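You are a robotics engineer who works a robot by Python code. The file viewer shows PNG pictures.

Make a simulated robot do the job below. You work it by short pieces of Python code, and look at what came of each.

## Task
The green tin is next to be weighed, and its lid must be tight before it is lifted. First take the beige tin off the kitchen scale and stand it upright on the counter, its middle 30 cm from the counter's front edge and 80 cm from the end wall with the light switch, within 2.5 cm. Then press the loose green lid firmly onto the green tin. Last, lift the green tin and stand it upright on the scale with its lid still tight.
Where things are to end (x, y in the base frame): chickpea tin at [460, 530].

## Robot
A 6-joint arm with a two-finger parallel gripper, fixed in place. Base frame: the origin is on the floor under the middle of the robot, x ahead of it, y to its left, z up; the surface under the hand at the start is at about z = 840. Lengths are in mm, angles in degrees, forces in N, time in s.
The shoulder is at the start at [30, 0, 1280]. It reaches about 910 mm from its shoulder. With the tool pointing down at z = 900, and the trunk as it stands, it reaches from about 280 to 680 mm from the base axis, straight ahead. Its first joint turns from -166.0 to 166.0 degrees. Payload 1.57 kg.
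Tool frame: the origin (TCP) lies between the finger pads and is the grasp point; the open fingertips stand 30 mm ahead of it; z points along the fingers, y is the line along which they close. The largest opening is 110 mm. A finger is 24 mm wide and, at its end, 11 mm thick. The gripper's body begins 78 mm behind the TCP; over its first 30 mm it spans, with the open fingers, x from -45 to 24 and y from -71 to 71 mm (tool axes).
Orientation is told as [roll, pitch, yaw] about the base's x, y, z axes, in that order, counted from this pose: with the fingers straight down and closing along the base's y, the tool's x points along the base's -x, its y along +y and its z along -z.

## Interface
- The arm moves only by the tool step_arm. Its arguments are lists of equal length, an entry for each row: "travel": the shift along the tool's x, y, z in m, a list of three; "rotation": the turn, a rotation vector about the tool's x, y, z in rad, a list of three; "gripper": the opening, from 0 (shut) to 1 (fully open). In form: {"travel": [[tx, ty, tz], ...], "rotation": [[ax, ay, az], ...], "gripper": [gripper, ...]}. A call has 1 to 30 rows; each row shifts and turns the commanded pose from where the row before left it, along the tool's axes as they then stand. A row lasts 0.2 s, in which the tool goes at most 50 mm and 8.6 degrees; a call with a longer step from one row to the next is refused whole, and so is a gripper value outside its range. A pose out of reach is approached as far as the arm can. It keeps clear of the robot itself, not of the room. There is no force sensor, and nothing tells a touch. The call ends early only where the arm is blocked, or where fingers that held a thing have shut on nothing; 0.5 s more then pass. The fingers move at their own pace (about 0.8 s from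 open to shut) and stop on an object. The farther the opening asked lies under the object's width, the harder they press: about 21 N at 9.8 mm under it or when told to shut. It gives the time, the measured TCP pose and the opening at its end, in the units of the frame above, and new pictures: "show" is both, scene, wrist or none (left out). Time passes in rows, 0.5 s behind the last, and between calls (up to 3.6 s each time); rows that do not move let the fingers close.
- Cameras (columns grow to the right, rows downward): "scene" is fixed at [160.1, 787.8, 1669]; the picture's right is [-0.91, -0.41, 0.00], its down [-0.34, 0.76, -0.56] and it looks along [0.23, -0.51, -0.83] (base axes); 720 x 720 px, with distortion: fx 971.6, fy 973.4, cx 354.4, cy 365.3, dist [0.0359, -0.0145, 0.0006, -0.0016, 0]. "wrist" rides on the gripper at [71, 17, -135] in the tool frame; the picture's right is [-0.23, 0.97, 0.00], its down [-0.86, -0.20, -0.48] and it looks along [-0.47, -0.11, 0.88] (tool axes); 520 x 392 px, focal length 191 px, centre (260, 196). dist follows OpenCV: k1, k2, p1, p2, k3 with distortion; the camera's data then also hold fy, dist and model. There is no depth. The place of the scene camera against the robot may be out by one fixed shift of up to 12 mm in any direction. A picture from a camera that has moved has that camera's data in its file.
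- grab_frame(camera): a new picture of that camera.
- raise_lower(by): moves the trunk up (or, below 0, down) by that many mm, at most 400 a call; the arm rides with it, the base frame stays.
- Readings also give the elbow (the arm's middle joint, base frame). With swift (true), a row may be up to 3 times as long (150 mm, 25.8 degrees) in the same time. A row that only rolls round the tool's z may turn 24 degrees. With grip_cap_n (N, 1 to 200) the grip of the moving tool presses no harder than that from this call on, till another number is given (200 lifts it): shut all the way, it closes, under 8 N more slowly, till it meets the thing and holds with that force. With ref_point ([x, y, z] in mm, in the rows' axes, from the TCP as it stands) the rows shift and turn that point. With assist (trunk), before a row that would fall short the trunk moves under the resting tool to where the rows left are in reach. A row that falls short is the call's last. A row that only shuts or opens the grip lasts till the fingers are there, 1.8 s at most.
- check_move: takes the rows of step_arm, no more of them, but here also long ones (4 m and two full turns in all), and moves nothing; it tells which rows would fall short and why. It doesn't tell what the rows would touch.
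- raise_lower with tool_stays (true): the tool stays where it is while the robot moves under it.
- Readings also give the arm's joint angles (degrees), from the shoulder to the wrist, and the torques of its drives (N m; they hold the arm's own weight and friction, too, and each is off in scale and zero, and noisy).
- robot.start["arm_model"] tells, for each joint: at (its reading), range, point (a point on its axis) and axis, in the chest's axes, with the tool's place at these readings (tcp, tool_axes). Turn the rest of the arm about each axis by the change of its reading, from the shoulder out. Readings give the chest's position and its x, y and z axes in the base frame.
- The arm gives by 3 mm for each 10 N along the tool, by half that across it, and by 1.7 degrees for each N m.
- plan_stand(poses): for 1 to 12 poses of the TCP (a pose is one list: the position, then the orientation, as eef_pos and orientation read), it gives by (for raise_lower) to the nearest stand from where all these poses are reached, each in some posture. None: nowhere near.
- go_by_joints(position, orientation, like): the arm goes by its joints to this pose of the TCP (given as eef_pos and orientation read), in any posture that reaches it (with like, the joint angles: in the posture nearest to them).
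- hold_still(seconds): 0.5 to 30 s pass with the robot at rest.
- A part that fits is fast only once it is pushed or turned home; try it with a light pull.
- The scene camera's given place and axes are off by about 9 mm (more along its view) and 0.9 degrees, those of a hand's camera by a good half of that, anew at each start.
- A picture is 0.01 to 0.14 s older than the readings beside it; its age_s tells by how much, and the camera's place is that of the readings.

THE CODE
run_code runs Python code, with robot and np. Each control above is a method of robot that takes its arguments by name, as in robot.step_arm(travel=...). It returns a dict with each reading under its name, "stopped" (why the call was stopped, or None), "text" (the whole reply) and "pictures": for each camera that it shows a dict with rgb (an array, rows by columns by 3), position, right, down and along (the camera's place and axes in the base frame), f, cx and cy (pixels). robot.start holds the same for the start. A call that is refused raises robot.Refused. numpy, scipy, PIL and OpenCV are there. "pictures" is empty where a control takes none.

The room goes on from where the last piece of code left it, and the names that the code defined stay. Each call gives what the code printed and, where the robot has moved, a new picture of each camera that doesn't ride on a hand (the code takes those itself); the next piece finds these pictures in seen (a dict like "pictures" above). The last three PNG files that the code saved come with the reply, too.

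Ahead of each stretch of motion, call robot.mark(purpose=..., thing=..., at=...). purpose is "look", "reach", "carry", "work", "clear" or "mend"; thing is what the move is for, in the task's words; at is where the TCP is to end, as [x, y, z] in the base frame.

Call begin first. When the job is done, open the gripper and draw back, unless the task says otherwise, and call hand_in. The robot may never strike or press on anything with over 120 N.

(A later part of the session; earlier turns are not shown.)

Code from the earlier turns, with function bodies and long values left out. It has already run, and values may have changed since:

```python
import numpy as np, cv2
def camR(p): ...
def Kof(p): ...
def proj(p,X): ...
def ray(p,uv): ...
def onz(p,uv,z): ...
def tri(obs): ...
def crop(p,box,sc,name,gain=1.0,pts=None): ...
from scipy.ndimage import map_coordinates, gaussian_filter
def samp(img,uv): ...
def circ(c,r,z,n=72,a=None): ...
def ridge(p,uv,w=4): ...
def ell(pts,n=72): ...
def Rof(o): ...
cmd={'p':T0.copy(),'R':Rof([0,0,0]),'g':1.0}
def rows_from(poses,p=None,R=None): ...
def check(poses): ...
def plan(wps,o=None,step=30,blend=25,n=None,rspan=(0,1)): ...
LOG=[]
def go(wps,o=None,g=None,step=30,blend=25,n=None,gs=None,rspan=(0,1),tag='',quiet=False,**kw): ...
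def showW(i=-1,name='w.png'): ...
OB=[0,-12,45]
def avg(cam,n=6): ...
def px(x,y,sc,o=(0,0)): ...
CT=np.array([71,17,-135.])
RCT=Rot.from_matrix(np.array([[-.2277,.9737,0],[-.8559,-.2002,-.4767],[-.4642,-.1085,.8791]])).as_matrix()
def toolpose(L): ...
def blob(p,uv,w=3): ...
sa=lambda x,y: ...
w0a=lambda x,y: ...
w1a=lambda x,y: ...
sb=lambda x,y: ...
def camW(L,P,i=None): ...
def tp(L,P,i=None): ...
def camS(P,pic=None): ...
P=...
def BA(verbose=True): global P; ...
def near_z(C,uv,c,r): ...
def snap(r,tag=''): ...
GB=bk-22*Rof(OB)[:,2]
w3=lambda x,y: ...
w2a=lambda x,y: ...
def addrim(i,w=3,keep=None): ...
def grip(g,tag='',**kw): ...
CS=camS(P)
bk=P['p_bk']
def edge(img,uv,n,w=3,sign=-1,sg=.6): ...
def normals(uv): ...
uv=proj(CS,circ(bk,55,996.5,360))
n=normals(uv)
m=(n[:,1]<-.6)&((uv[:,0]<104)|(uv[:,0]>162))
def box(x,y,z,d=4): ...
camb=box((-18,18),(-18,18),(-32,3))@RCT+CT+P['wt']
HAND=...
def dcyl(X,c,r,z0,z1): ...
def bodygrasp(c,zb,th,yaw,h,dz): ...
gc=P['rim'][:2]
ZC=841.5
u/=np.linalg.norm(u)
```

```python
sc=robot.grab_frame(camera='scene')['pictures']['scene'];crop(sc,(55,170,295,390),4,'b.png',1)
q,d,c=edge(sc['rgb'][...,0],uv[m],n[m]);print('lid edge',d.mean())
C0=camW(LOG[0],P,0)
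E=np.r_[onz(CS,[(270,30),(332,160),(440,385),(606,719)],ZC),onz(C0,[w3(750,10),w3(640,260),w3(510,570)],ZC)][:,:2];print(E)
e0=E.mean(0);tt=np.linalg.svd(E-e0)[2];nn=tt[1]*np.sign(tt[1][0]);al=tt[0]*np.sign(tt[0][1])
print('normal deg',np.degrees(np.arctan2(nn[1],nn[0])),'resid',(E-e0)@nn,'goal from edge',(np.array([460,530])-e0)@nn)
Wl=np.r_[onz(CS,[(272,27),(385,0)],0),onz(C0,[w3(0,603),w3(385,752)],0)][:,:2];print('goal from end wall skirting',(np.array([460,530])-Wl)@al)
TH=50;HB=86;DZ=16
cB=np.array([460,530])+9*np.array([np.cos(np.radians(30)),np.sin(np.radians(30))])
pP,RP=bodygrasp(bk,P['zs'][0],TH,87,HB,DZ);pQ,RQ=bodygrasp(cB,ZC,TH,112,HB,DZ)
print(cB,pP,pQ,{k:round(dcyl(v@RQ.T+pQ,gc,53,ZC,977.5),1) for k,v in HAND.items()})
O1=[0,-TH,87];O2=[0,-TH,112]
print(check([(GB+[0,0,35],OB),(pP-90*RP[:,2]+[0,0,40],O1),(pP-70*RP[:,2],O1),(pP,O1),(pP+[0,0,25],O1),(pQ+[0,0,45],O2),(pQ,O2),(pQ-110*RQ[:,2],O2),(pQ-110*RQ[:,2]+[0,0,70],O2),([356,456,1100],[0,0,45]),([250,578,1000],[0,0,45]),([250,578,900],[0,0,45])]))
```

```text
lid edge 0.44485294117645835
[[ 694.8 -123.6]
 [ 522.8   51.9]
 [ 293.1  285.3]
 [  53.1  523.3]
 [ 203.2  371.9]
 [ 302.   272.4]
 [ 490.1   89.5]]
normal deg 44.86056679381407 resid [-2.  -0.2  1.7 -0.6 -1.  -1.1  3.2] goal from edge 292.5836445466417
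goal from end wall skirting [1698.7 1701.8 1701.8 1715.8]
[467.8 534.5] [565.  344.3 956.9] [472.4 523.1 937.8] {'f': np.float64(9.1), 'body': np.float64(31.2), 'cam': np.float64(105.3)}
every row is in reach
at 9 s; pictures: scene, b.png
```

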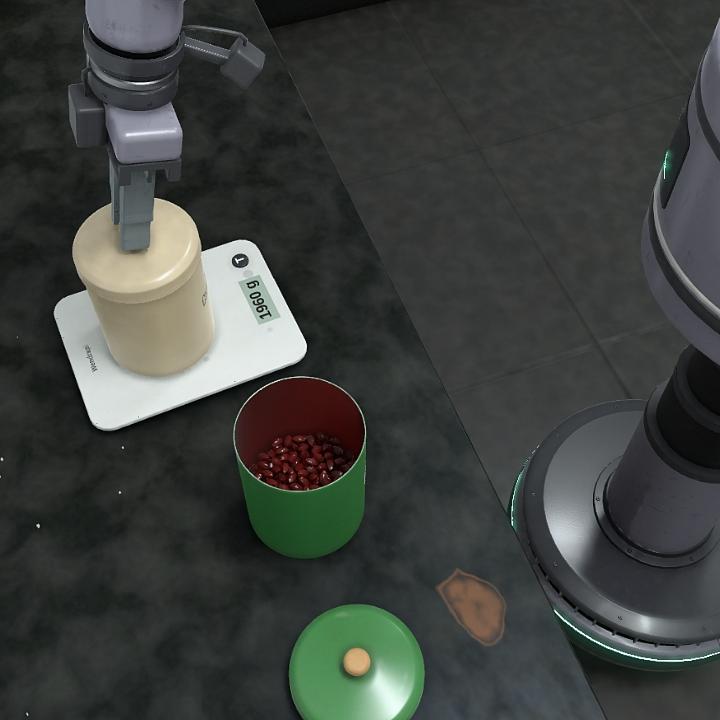

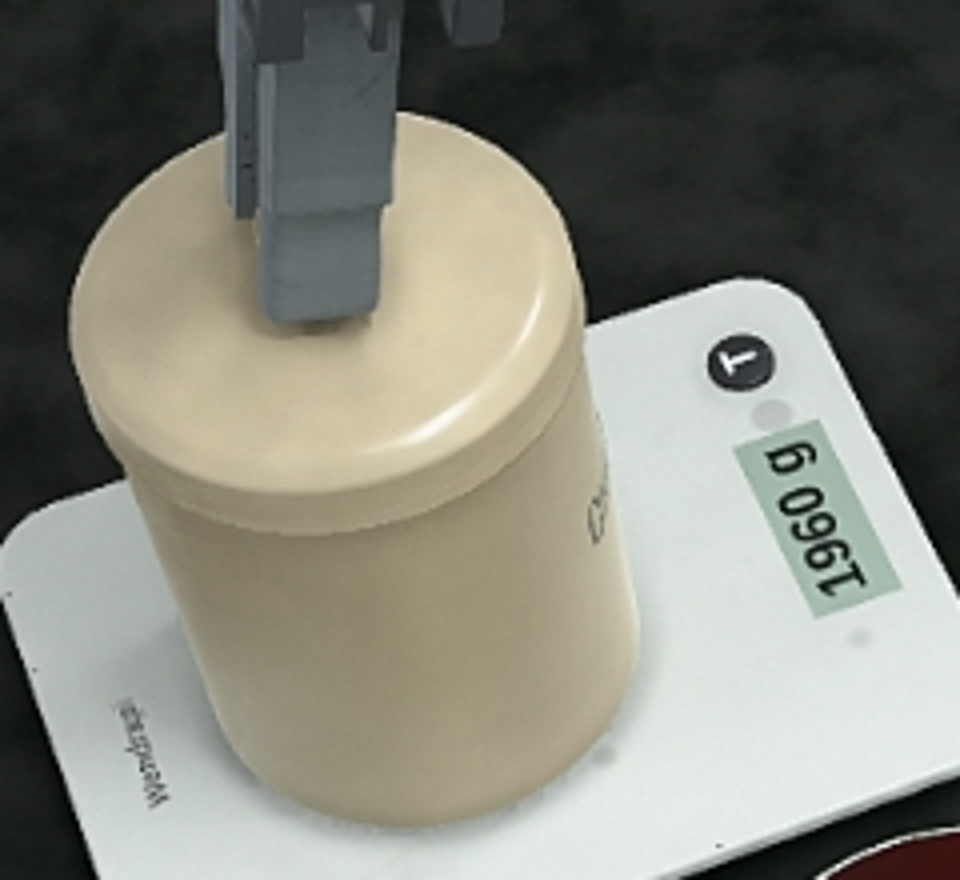

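```python
robot.mark(purpose='mend',thing='beige tin lid',at=(GB-[0,0,12]).tolist())
go([GB-[0,0,12]],n=3,tag='beige lid press 2');print(toolpose(LOG[-1])[0])
crop(LOG[-1]['S'],(55,170,295,390),4,'a.png',1)
robot.mark(purpose='mend',thing='beige tin lid',at=(GB-[0,0,1]).tolist())
print(robot.check_move(travel=[[0,0,0]],rotation=[[0,0,0]],gripper=[0]))
for i in (0,6,7):
    q,d,c=edge(LOG[i]['S']['rgb'][...,0],uv[m],n[m]);print(i,LOG[i]['tag'],'lid top edge px %.2f'%d.mean())
```

```text
# 7 cmd [ 562.6  352.8 1028.6] stopped None
time: 9.8
eef_pos: [561.9, 352.0, 1037.7]
orientation: [0.0, -12.4, 45.3]
finger_gap: 20.1
joint angles: [-32.5, 58.3, 0.0, 67.6, -9.0, 49.2, -28.2]
joint torques: [0.01, -8.63, -0.66, -0.38, -0.25, 0.69, 0.11]
elbow: [293.6, 164.7, 1428.2]
joints allow a turn about the tool's z of: [200.0, -140.0]
trunk travel left (down, up): [-273.0, 317.0]
chest position: [-2.1, 0.1, 1281.6]
chest axes: [[1.0, 0.0, 0.0015], [0.0, 1.0, 0.0009], [-0.0015, -0.0009, 1.0]]
[ 562.1  352.7 1037.4]
{'stopped': None, 'text': 'every row is in reach', 'every row is in reach': '', 'pictures': {}}
0 start lid top edge px 0.47
6 beige lid press lid top edge px 0.44
7 beige lid press 2 lid top edge px 0.44
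at 10 s; pictures: scene, a.png
```

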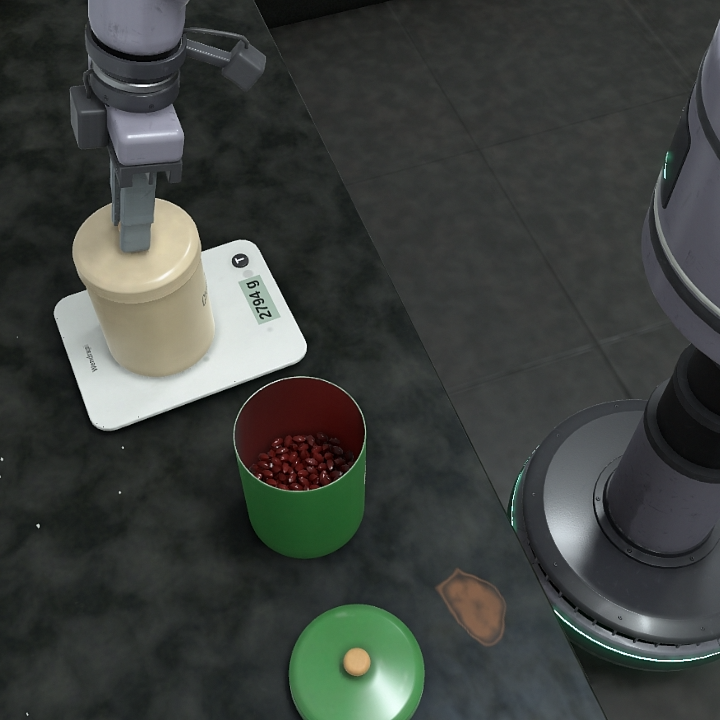

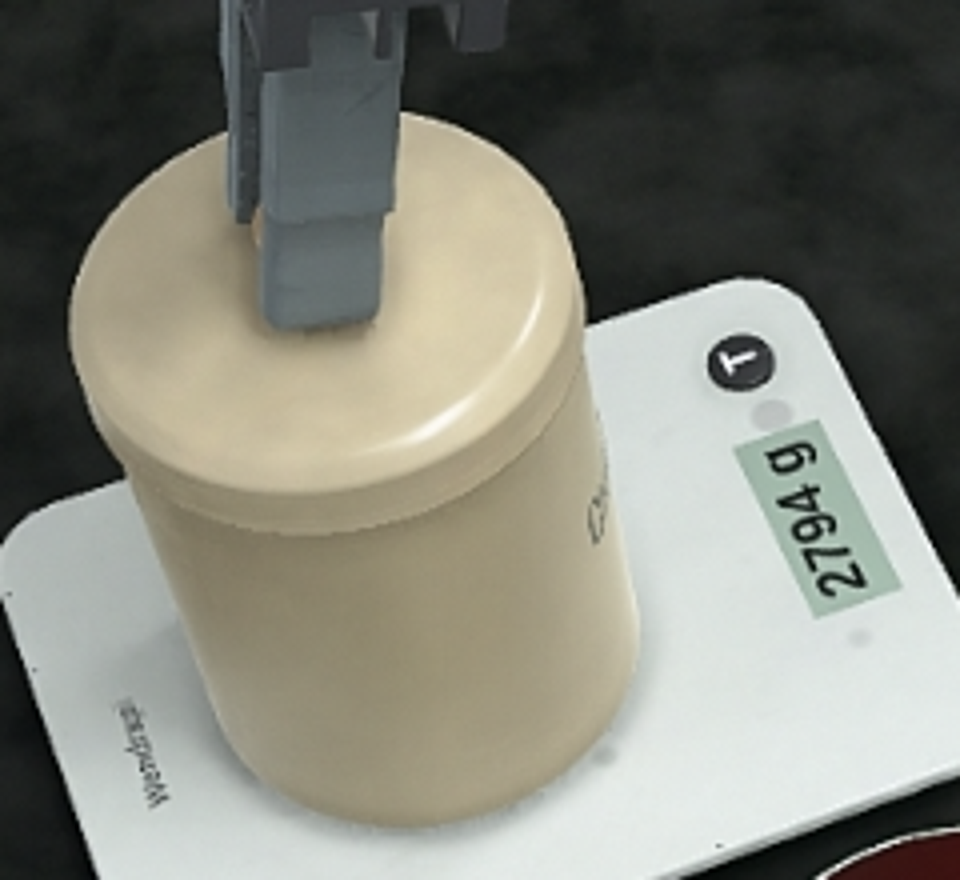

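```python
robot.mark(purpose='mend',thing='beige tin lid',at=(GB-[0,0,4]).tolist())
go([GB-[0,0,4]],n=3,tag='ease');crop(LOG[-1]['S'],(55,170,295,390),4,'a.png',1)
grip(.45,'let go');crop(LOG[-1]['S'],(55,170,295,390),4,'b.png',1)
for i in (0,7,8,9):
    q,d,c=edge(LOG[i]['S']['rgb'][...,0],uv[m],n[m]);print(i,LOG[i]['tag'],'lid top edge px %.2f'%d.mean())
def clear(ps,obs,gap=110,sub=3):
    out={}
    prev=(cmd['p'],cmd['R'])
    F=HAND['f'].copy();F[:,1]-=np.sign(F[:,1])*(110-gap)/2
    H=np.r_[F,HAND['body'],HAND['cam']]
    for k,o in obs.items(): out[k]=[round(float(dcyl(H@R.T+p,*o))) for p,R in ps]
    return out
ZS=P['zs'][0]
obsB={'body':(bk,52.8,ZS,ZS+135),'lid':(bk,55.2,ZS+121,ZS+142),'knob':(bk,11,ZS+140,ZS+166),'green':(gc,53,ZC,977.5)}
pre=pP-62*RP[:,2]
wps=[GB+[0,0,40],pP-120*RP[:,2]+[0,15,35],pre]
ps=plan(wps,O1,step=30,blend=35,rspan=(.08,.8));print(len(ps));[print(k,v) for k,v in clear(ps,obsB).items()]
```

```text
# 8 cmd [ 562.6  352.8 1036.6] stopped None
time: 10.6
eef_pos: [561.7, 352.0, 1037.7]
orientation: [-0.1, -12.1, 45.2]
finger_gap: 20.0
joint angles: [-32.5, 58.0, 0.0, 67.9, -9.2, 49.4, -28.1]
joint torques: [-0.25, -19.59, -0.66, -4.92, -0.06, 0.62, 0.13]
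elbow: [292.6, 165.9, 1429.5]
joints allow a turn about the tool's z of: [200.0, -140.0]
trunk travel left (down, up): [-273.0, 317.0]
chest position: [-0.3, 0.9, 1279.8]
chest axes: [[1.0, 0.0, 0.0001], [0.0, 1.0, 0.0001], [-0.0001, -0.0001, 1.0]]
# 9 gap 48.8 [561.4, 351.6, 1037.6] [-0.85, -19.22, -0.76, -6.25, 0.09, 0.09, 0.15] None
0 start lid top edge px 0.47
7 beige lid press 2 lid top edge px 0.44
8 ease lid top edge px 0.47
9 let go lid top edge px 0.16
16
body [11, 17, 26, 36, 46, 49, 50, 50, 48, 40, 30, 21, 14, 11, 10, 9]
lid [4, 10, 19, 29, 39, 42, 43, 43, 41, 33, 24, 16, 10, 8, 7, 7]
knob [44, 44, 44, 44, 47, 45, 45, 50, 56, 59, 59, 57, 54, 53, 53, 53]
green [118, 120, 123, 127, 134, 141, 147, 156, 162, 160, 154, 148, 143, 140, 138, 137]
at 11 s; pictures: scene, a.png, b.png
```

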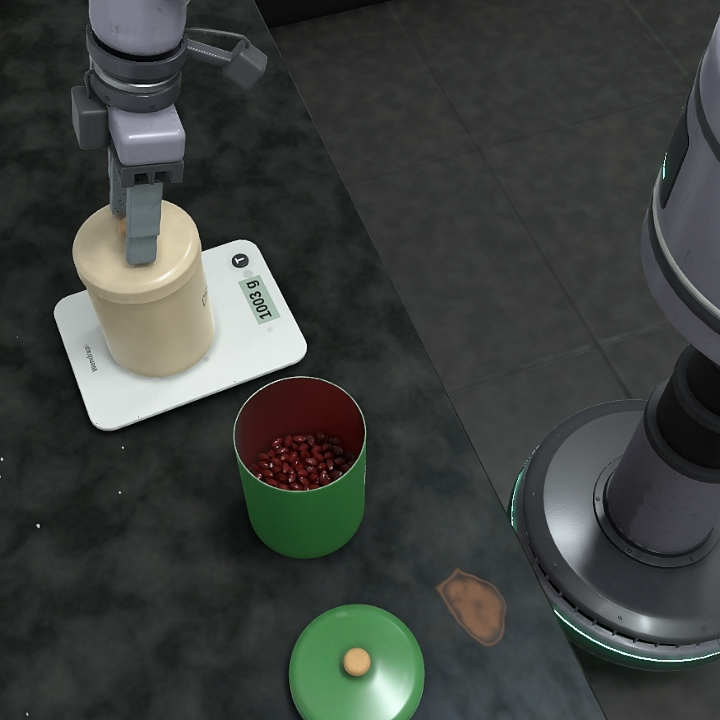

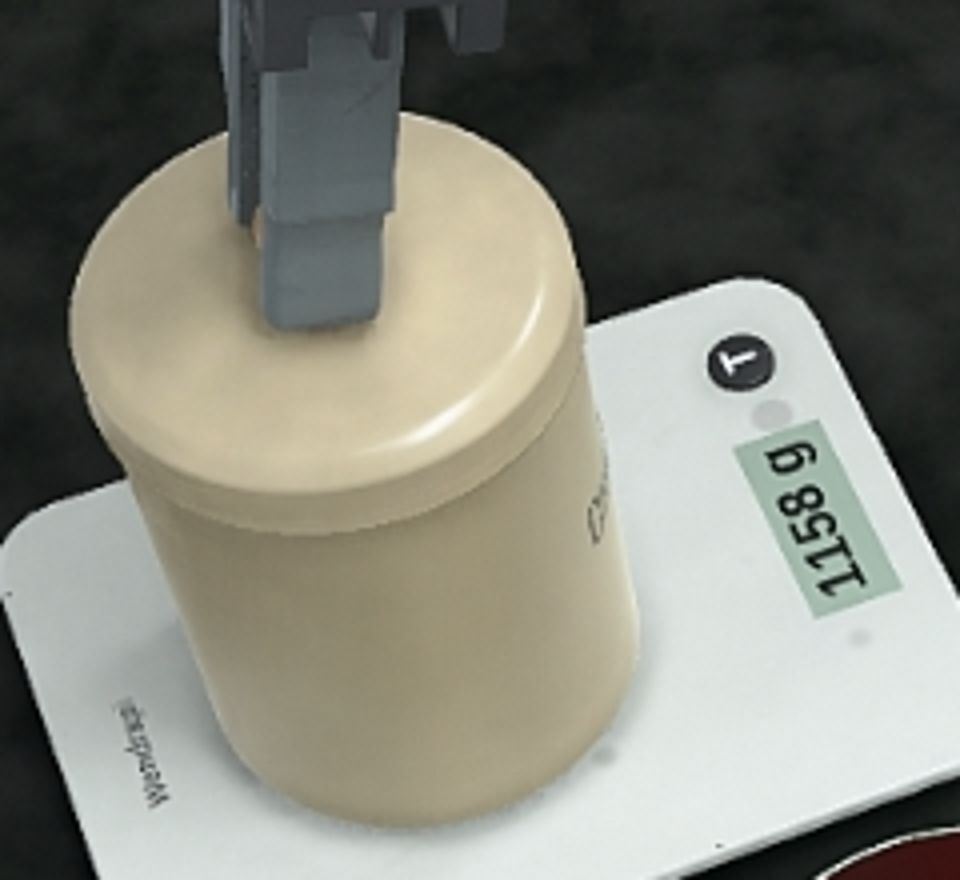

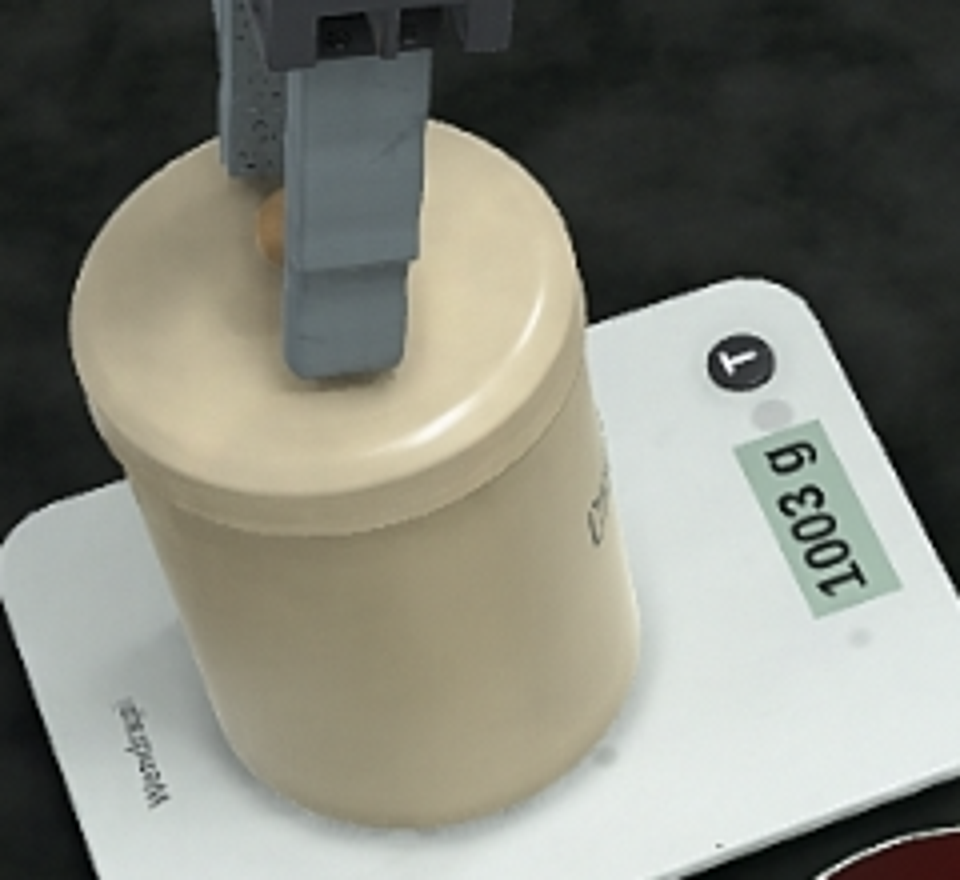

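```python
robot.mark(purpose='reach',thing='beige tin',at=pre.tolist())
go(wps,O1,step=30,blend=35,rspan=(.08,.8),gs=lambda ps:[.45]*3+[1.0]*(len(ps)-3),tag='pregrasp beige')
L=LOG[-1];print(toolpose(L)[0])
C=camW(L,P)
crop(L['W'],(100,60,440,300),5,'a.png',1.2,np.r_[proj(C,circ(bk,52.6,ZS+1)),proj(C,circ(bk,55,ZS+121)),proj(C,circ(bk,55,ZS+135.5))])
crop(L['S'],(0,0,360,440),3,'b.png',1.2);showW()
q,d,c=edge(L['S']['rgb'][...,0],uv[m],n[m]);print('lid edge',d.mean())
```

```text
# 10 cmd [562.5 296.9 996.8] stopped None
time: 15.0
eef_pos: [561.6, 297.4, 996.0]
orientation: [0.3, -49.9, 86.7]
finger_gap: 109.8
joint angles: [-12.0, 64.8, 0.0, 81.0, 59.2, 58.4, -150.1]
joint torques: [-0.12, -21.34, -1.07, -4.97, 0.56, 0.79, 0.14]
elbow: [348.0, 67.2, 1390.4]
joints allow a turn about the tool's z of: [320.0, -20.0]
trunk travel left (down, up): [-273.0, 317.0]
chest position: [-0.2, 1.1, 1279.9]
chest axes: [[1.0, 0.0, 0.0001], [0.0, 1.0, 0.0], [-0.0001, 0.0, 1.0]]
[563.1 296.8 996.2]
lid edge 0.15955882352940054
at 15 s; pictures: scene, a.png, b.png, w.png
```

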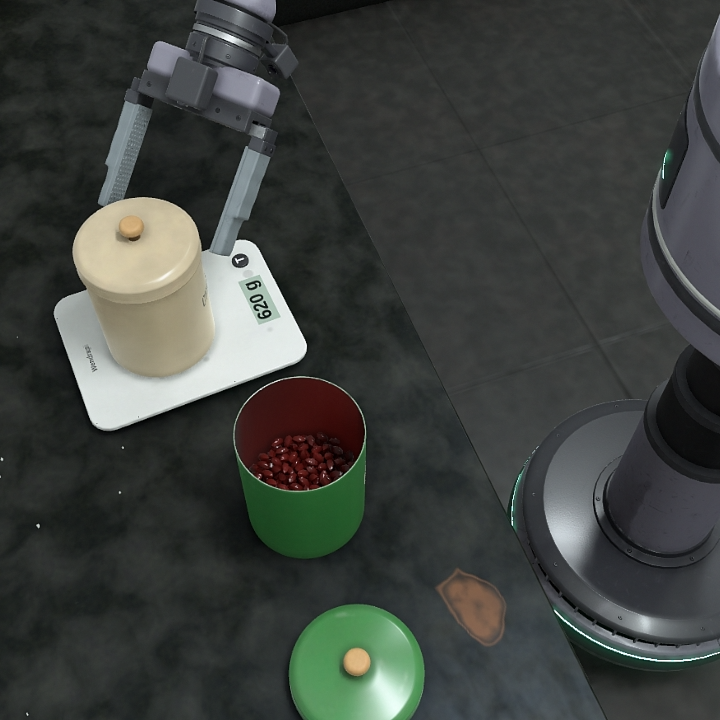

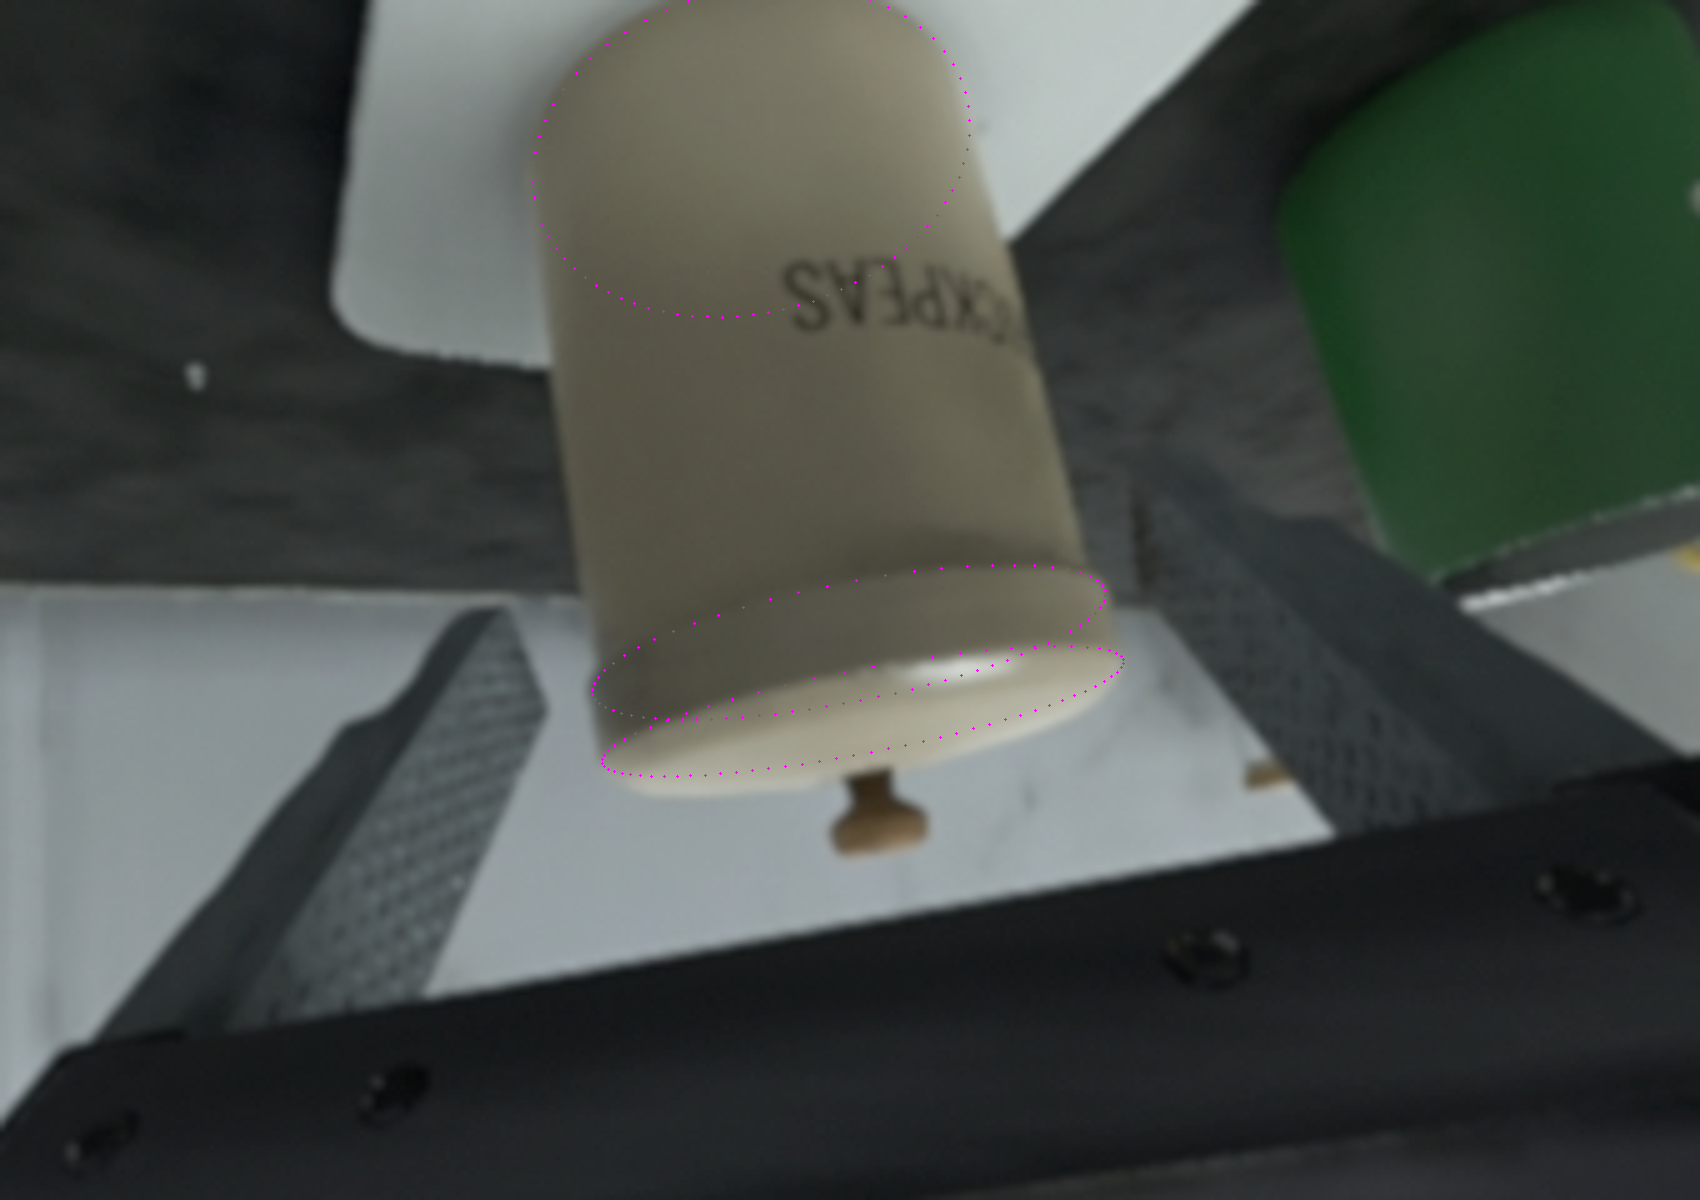

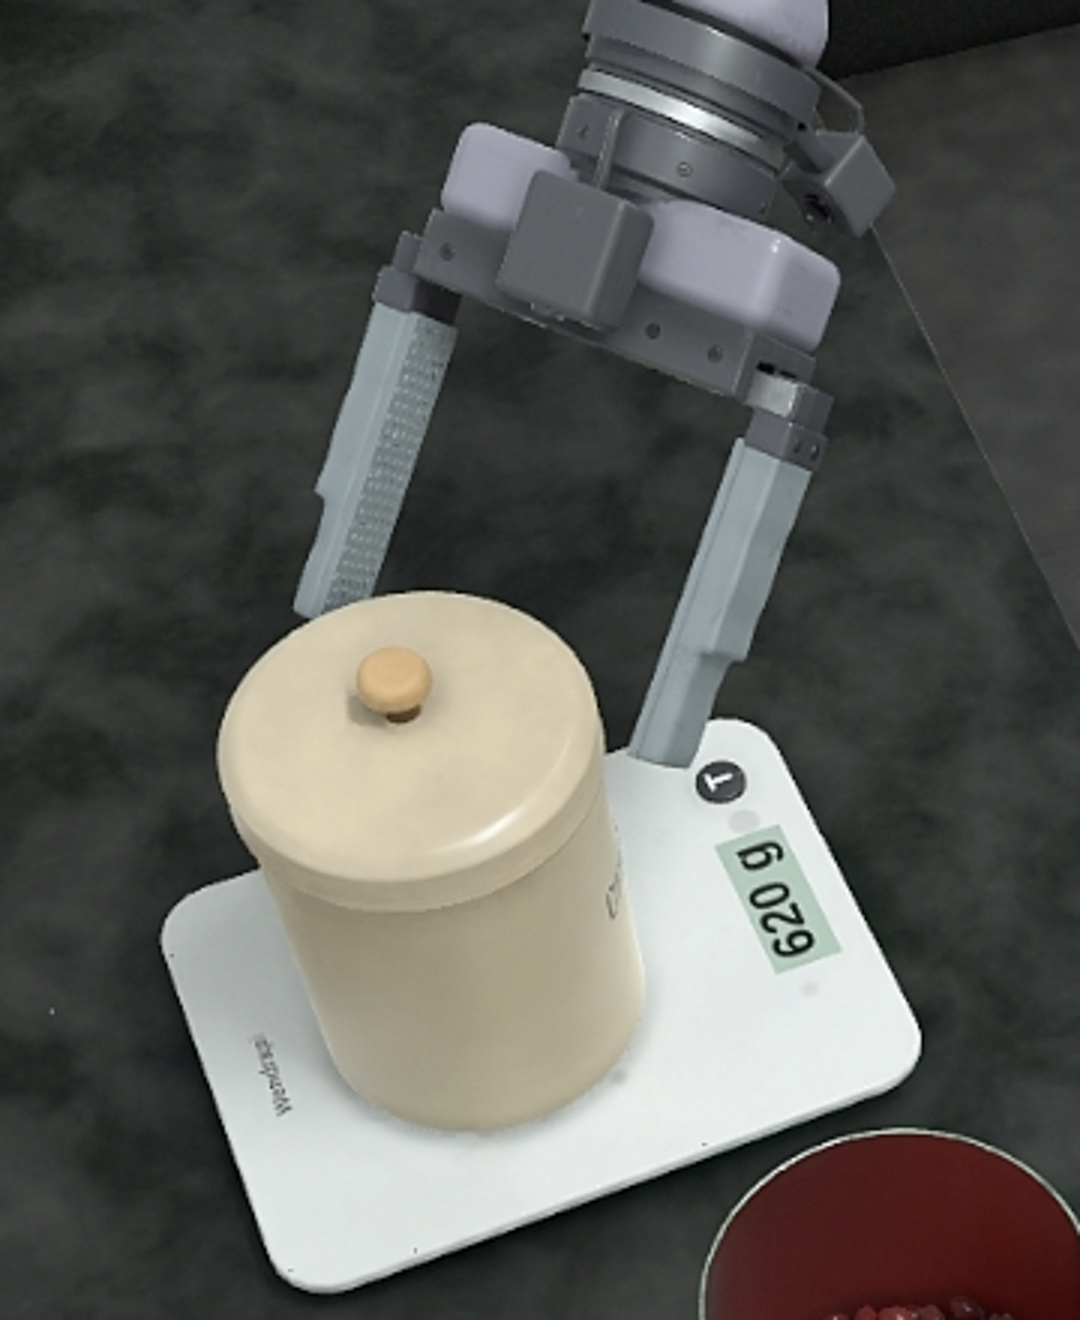

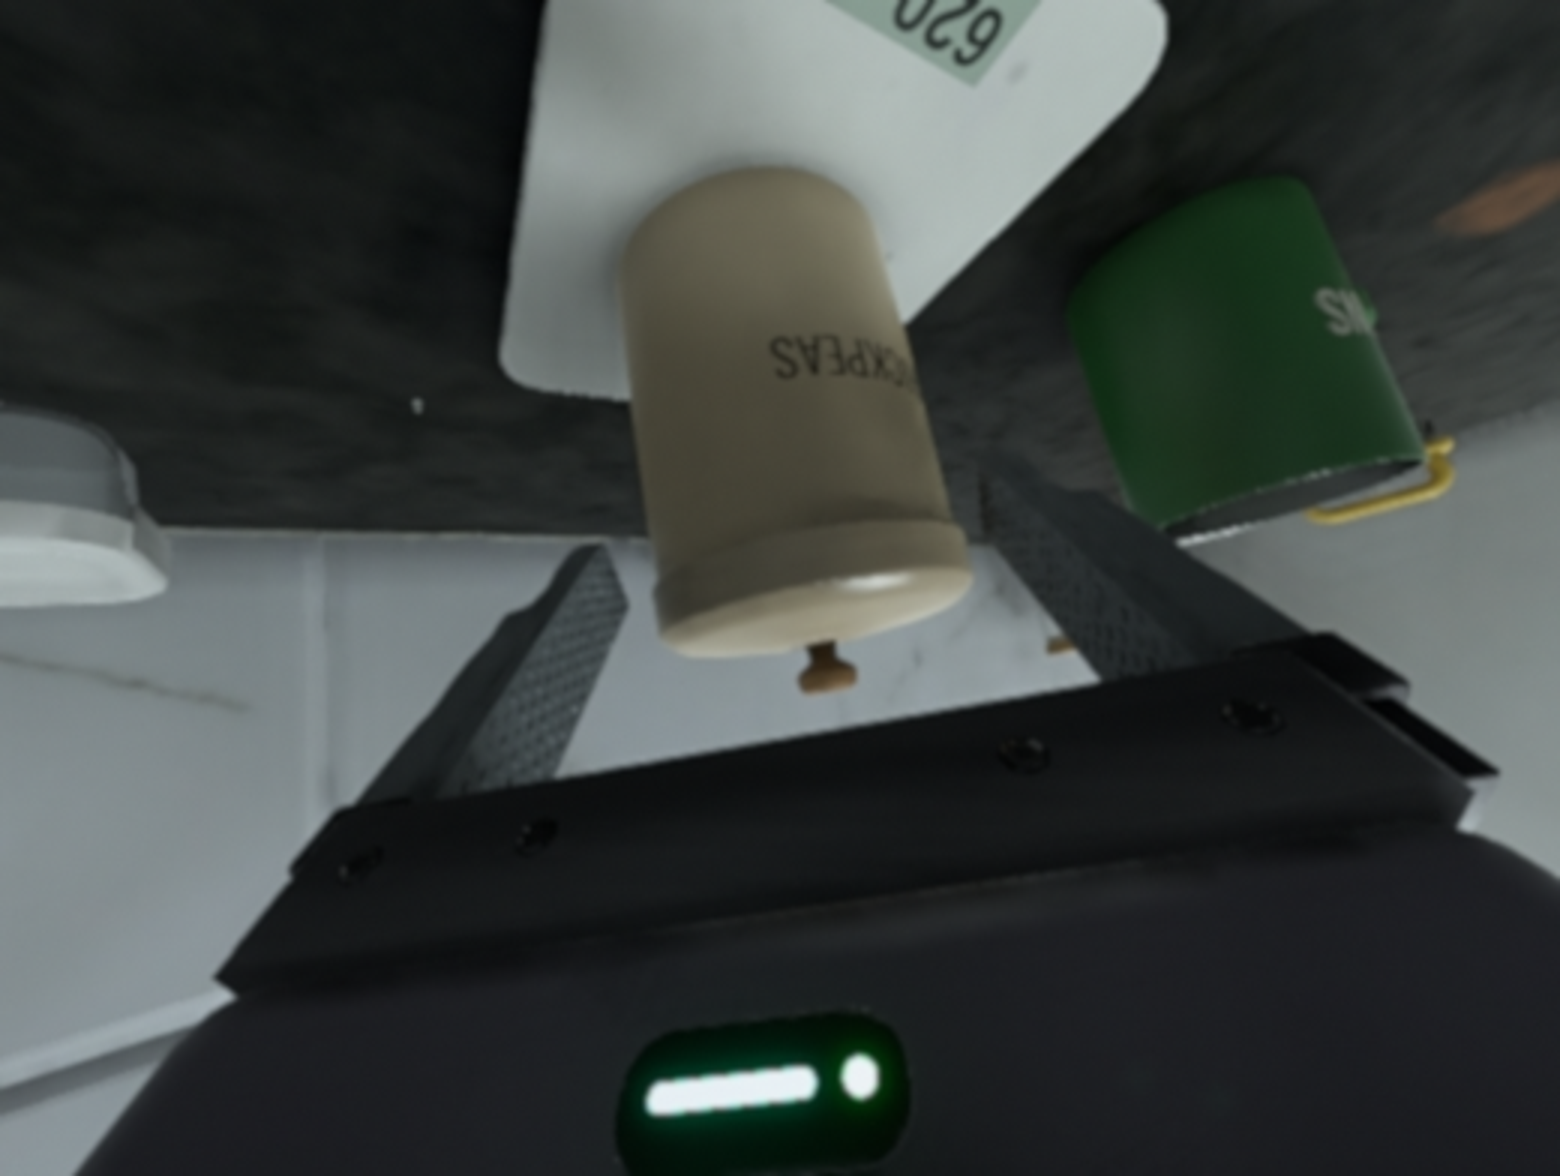

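```python
def sidefit(L,c,zs,chan,r0=52.6):
    C=camW(L,P);o=C['position'];v=np.array(c[:2])-o[:2];D=np.linalg.norm(v);v/=D;nrm=np.array([-v[1],v[0]]);out=[]
    img=chan(L['W']['rgb'].astype(float))
    for sg in(1,-1):
        t=np.array(c[:2])-v*r0*r0/D+sg*nrm*r0*np.sqrt(1-(r0/D)**2)
        uv=proj(C,[[t[0],t[1],z] for z in zs]);dd=uv[-1]-uv[0];n_=np.array([dd[1],-dd[0]]);n_/=np.linalg.norm(n_)
        n_*=np.sign((uv[0]-proj(C,[c[0],c[1],zs[0]])[0])@n_)
        q,d,cc=edge(img,uv,np.tile(n_,(len(uv),1)),4);r=ray(C,q)[:,:2];out.append(np.median(np.arctan2(r@nrm,r@v)))
    a=(out[0]+out[1])/2;return np.array(c[:2])+nrm*D*a,D*np.sin((out[0]-out[1])/2)
c2,r2=sidefit(L,bk,np.linspace(ZS+65,ZS+105,20),lambda a:a[...,0]);p,R=toolpose(L)
lat=(R.T@(np.r_[c2,ZS+HB]-p));print(c2,r2,'grasp point in tool',lat)
if abs(lat[1])<2:
    pP2=pP+RP[:,1]*lat[1]
    robot.mark(purpose='reach',thing='beige tin',at=pP2.tolist())
    go([pP2],step=14,tag='around beige');L=LOG[-1];showW();crop(L['S'],(0,0,360,440),3,'b.png',1.2)
    c3,r3=sidefit(L,bk,np.linspace(ZS+40,ZS+60,20),lambda a:a[...,0]-a[...,2]);p,R=toolpose(L);print(p,c3,r3,R.T@(np.r_[c3,ZS+HB]-p))
```

```text
[566.3 356.5] 53.77942871726701 grasp point in tool [-0.5 -0.1 77.6]
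# 11 cmd [565.1 344.3 956.9] stopped None
time: 16.8
eef_pos: [564.7, 344.2, 955.3]
orientation: [-0.1, -50.1, 87.2]
finger_gap: 109.8
joint angles: [-16.7, 72.1, 0.0, 73.4, 63.5, 55.4, -148.5]
joint torques: [0.42, -22.97, -0.85, -5.56, 0.54, 0.78, 0.11]
elbow: [354.6, 95.7, 1352.7]
joints allow a turn about the tool's z of: [320.0, -20.0]
trunk travel left (down, up): [-273.0, 317.0]
chest position: [-0.2, 1.0, 1279.9]
chest axes: [[1.0, 0.0, 0.0], [0.0, 1.0, 0.0], [0.0, 0.0, 1.0]]
[565.  344.1 956.7] [566.3 356.5] 53.98628782127093 [-0.2 -0.6 16. ]
at 17 s; pictures: scene, w.png, b.png
```

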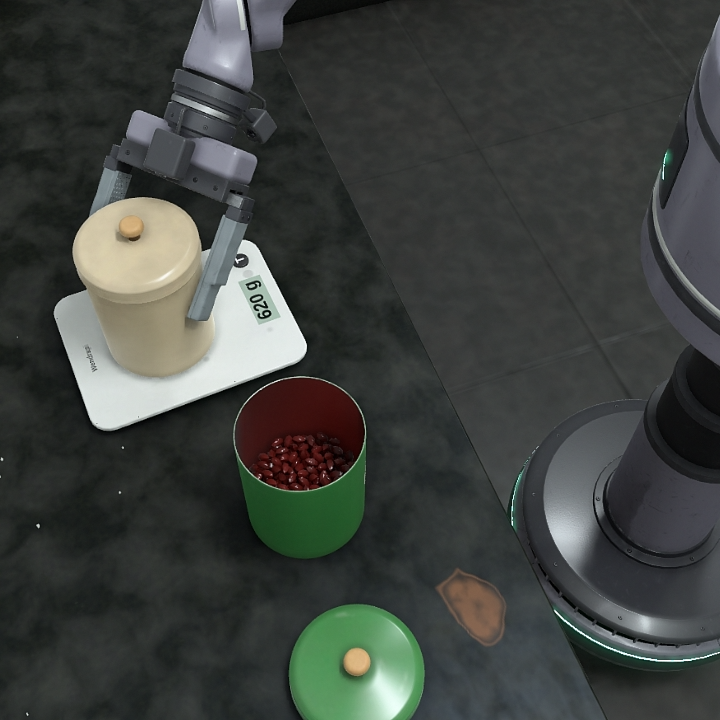

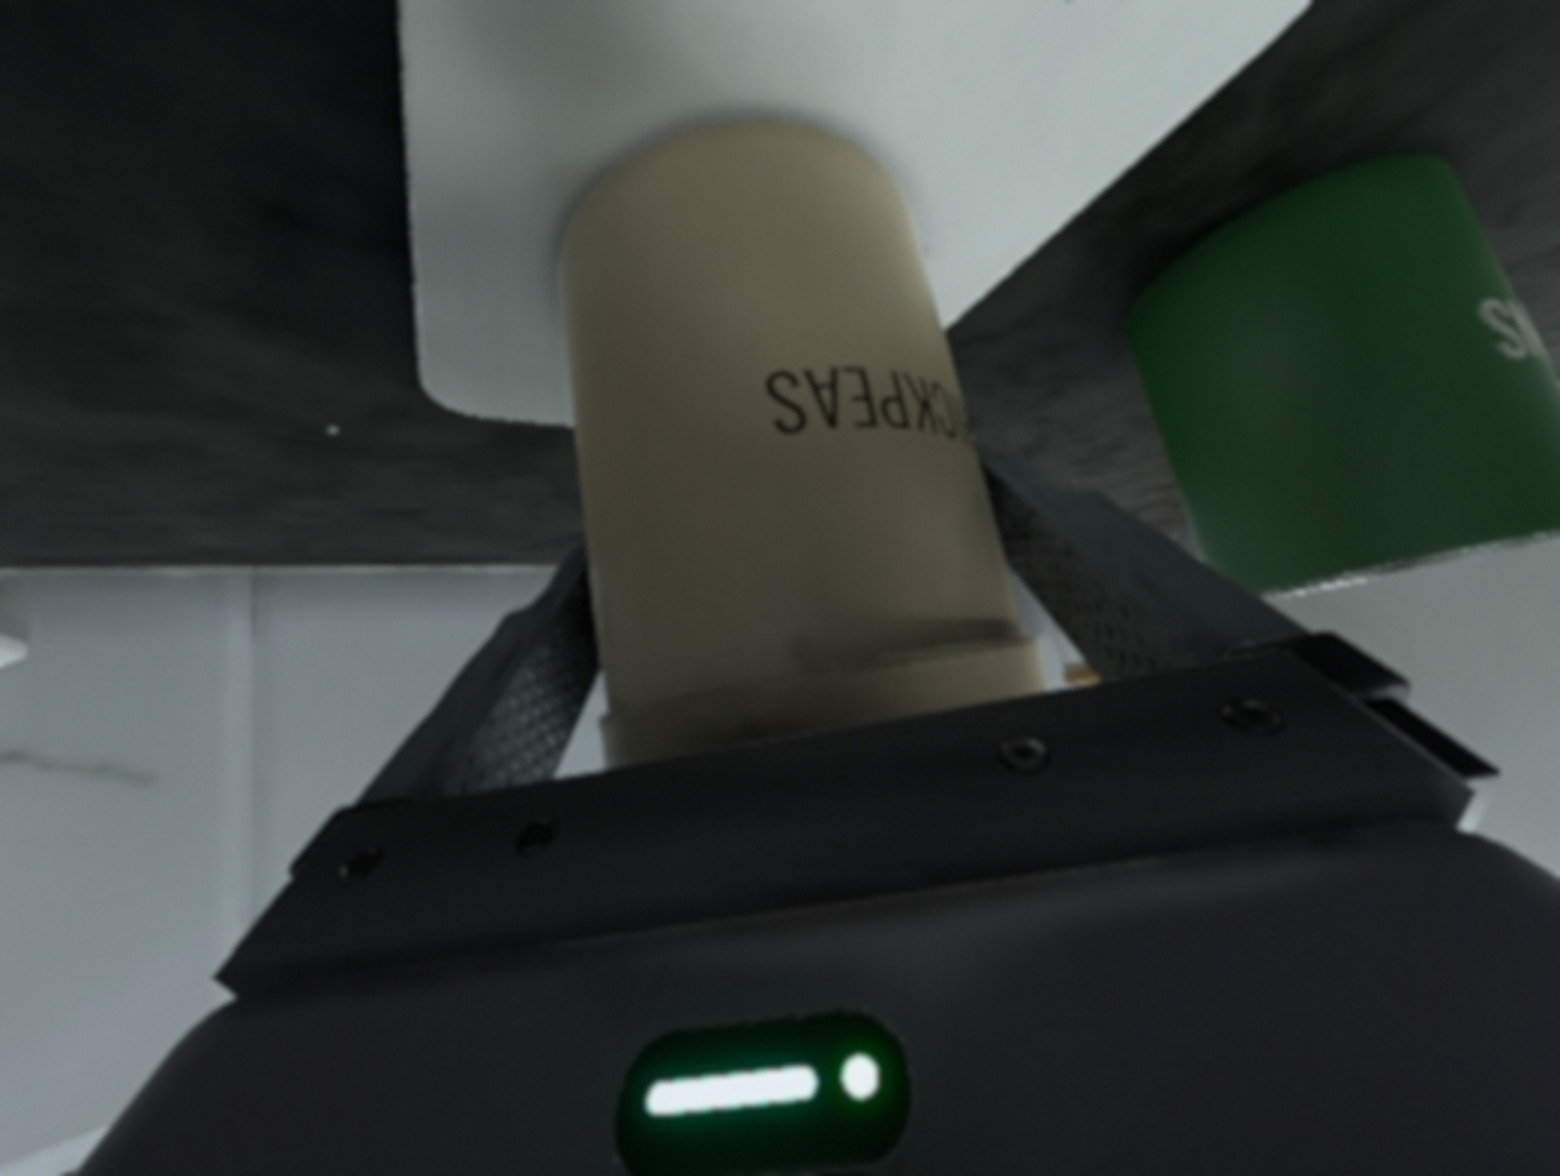

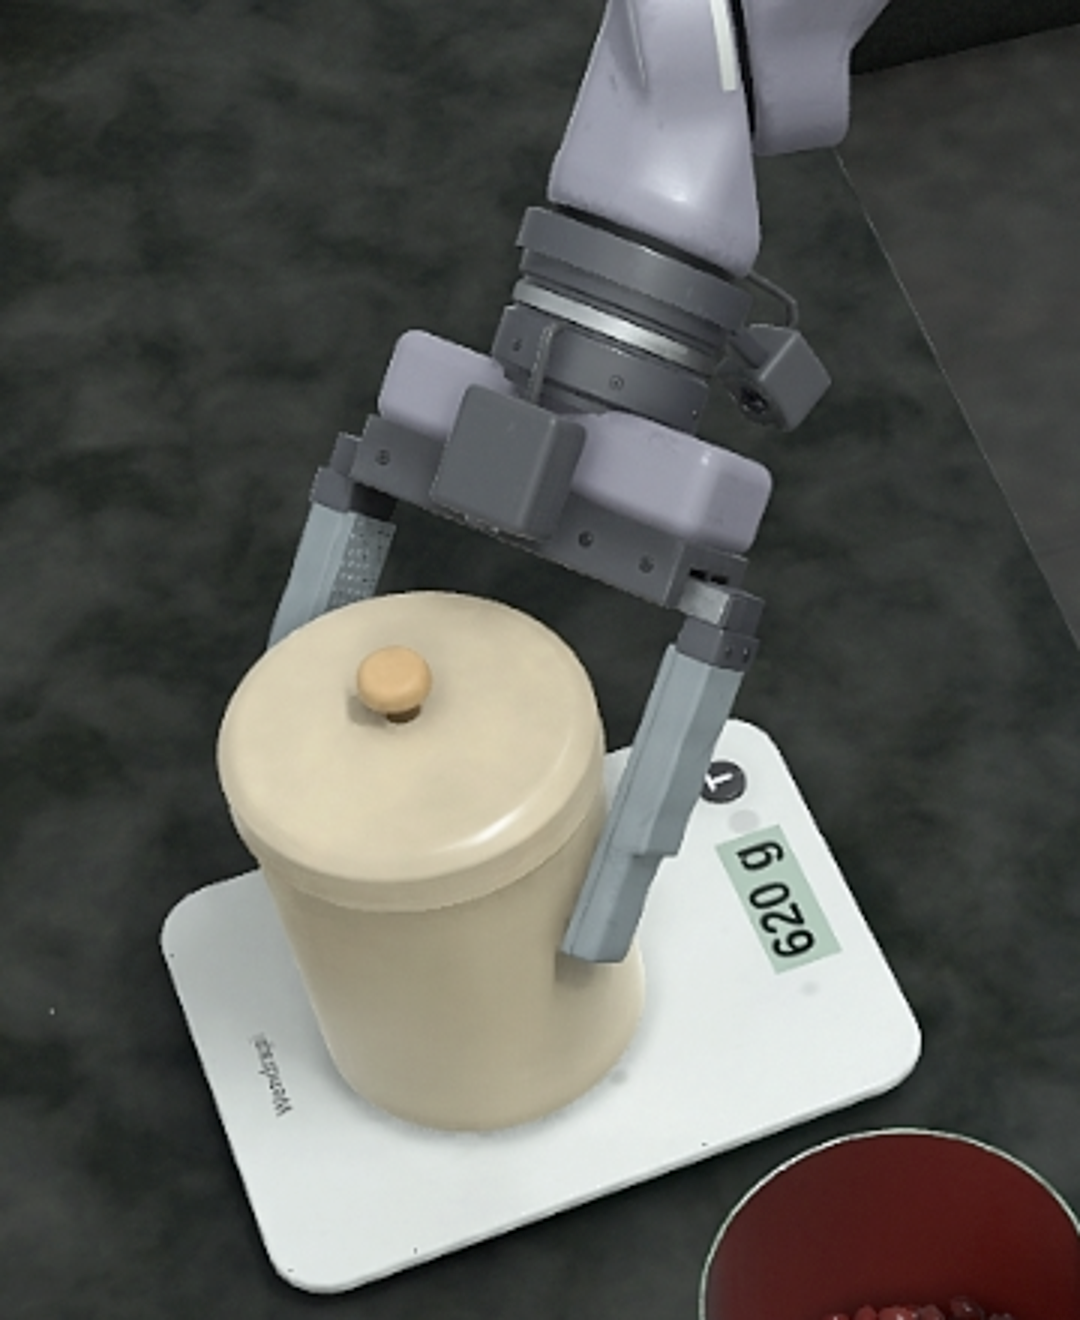

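```python
r=grip(0,'closed beige body')
if 98<r['finger_gap']<108:
    robot.mark(purpose='carry',thing='beige tin',at=(pP2+[0,0,22]).tolist())
    go([pP2+[0,0,22]],n=5,tag='lift beige body')
L=LOG[-1];showW();crop(L['S'],(0,0,360,440),3,'b.png',1.2);print(toolpose(L)[0])
```

```text
# 12 gap 104.4 [565.0, 344.1, 955.4] [0.38, -22.38, -0.5, -5.17, 0.38, 0.76, 0.15] None
# 13 cmd [565.1 344.3 978.9] stopped None
time: 19.1
eef_pos: [565.2, 342.8, 976.1]
orientation: [0.0, -49.9, 87.1]
finger_gap: 104.4
joint angles: [-16.7, 68.9, 0.0, 75.2, 62.0, 55.7, -146.7]
joint torques: [0.04, -25.13, -0.79, -7.11, 1.2, 1.83, 0.04]
elbow: [347.6, 96.3, 1367.7]
joints allow a turn about the tool's z of: [320.0, -20.0]
trunk travel left (down, up): [-273.0, 317.0]
chest position: [0.6, 0.1, 1277.7]
chest axes: [[1.0, 0.0, -0.0005], [0.0, 1.0, -0.0002], [0.0005, 0.0002, 1.0]]
[565.8 344.  978.6]
at 19 s; pictures: scene, w.png, b.png
```

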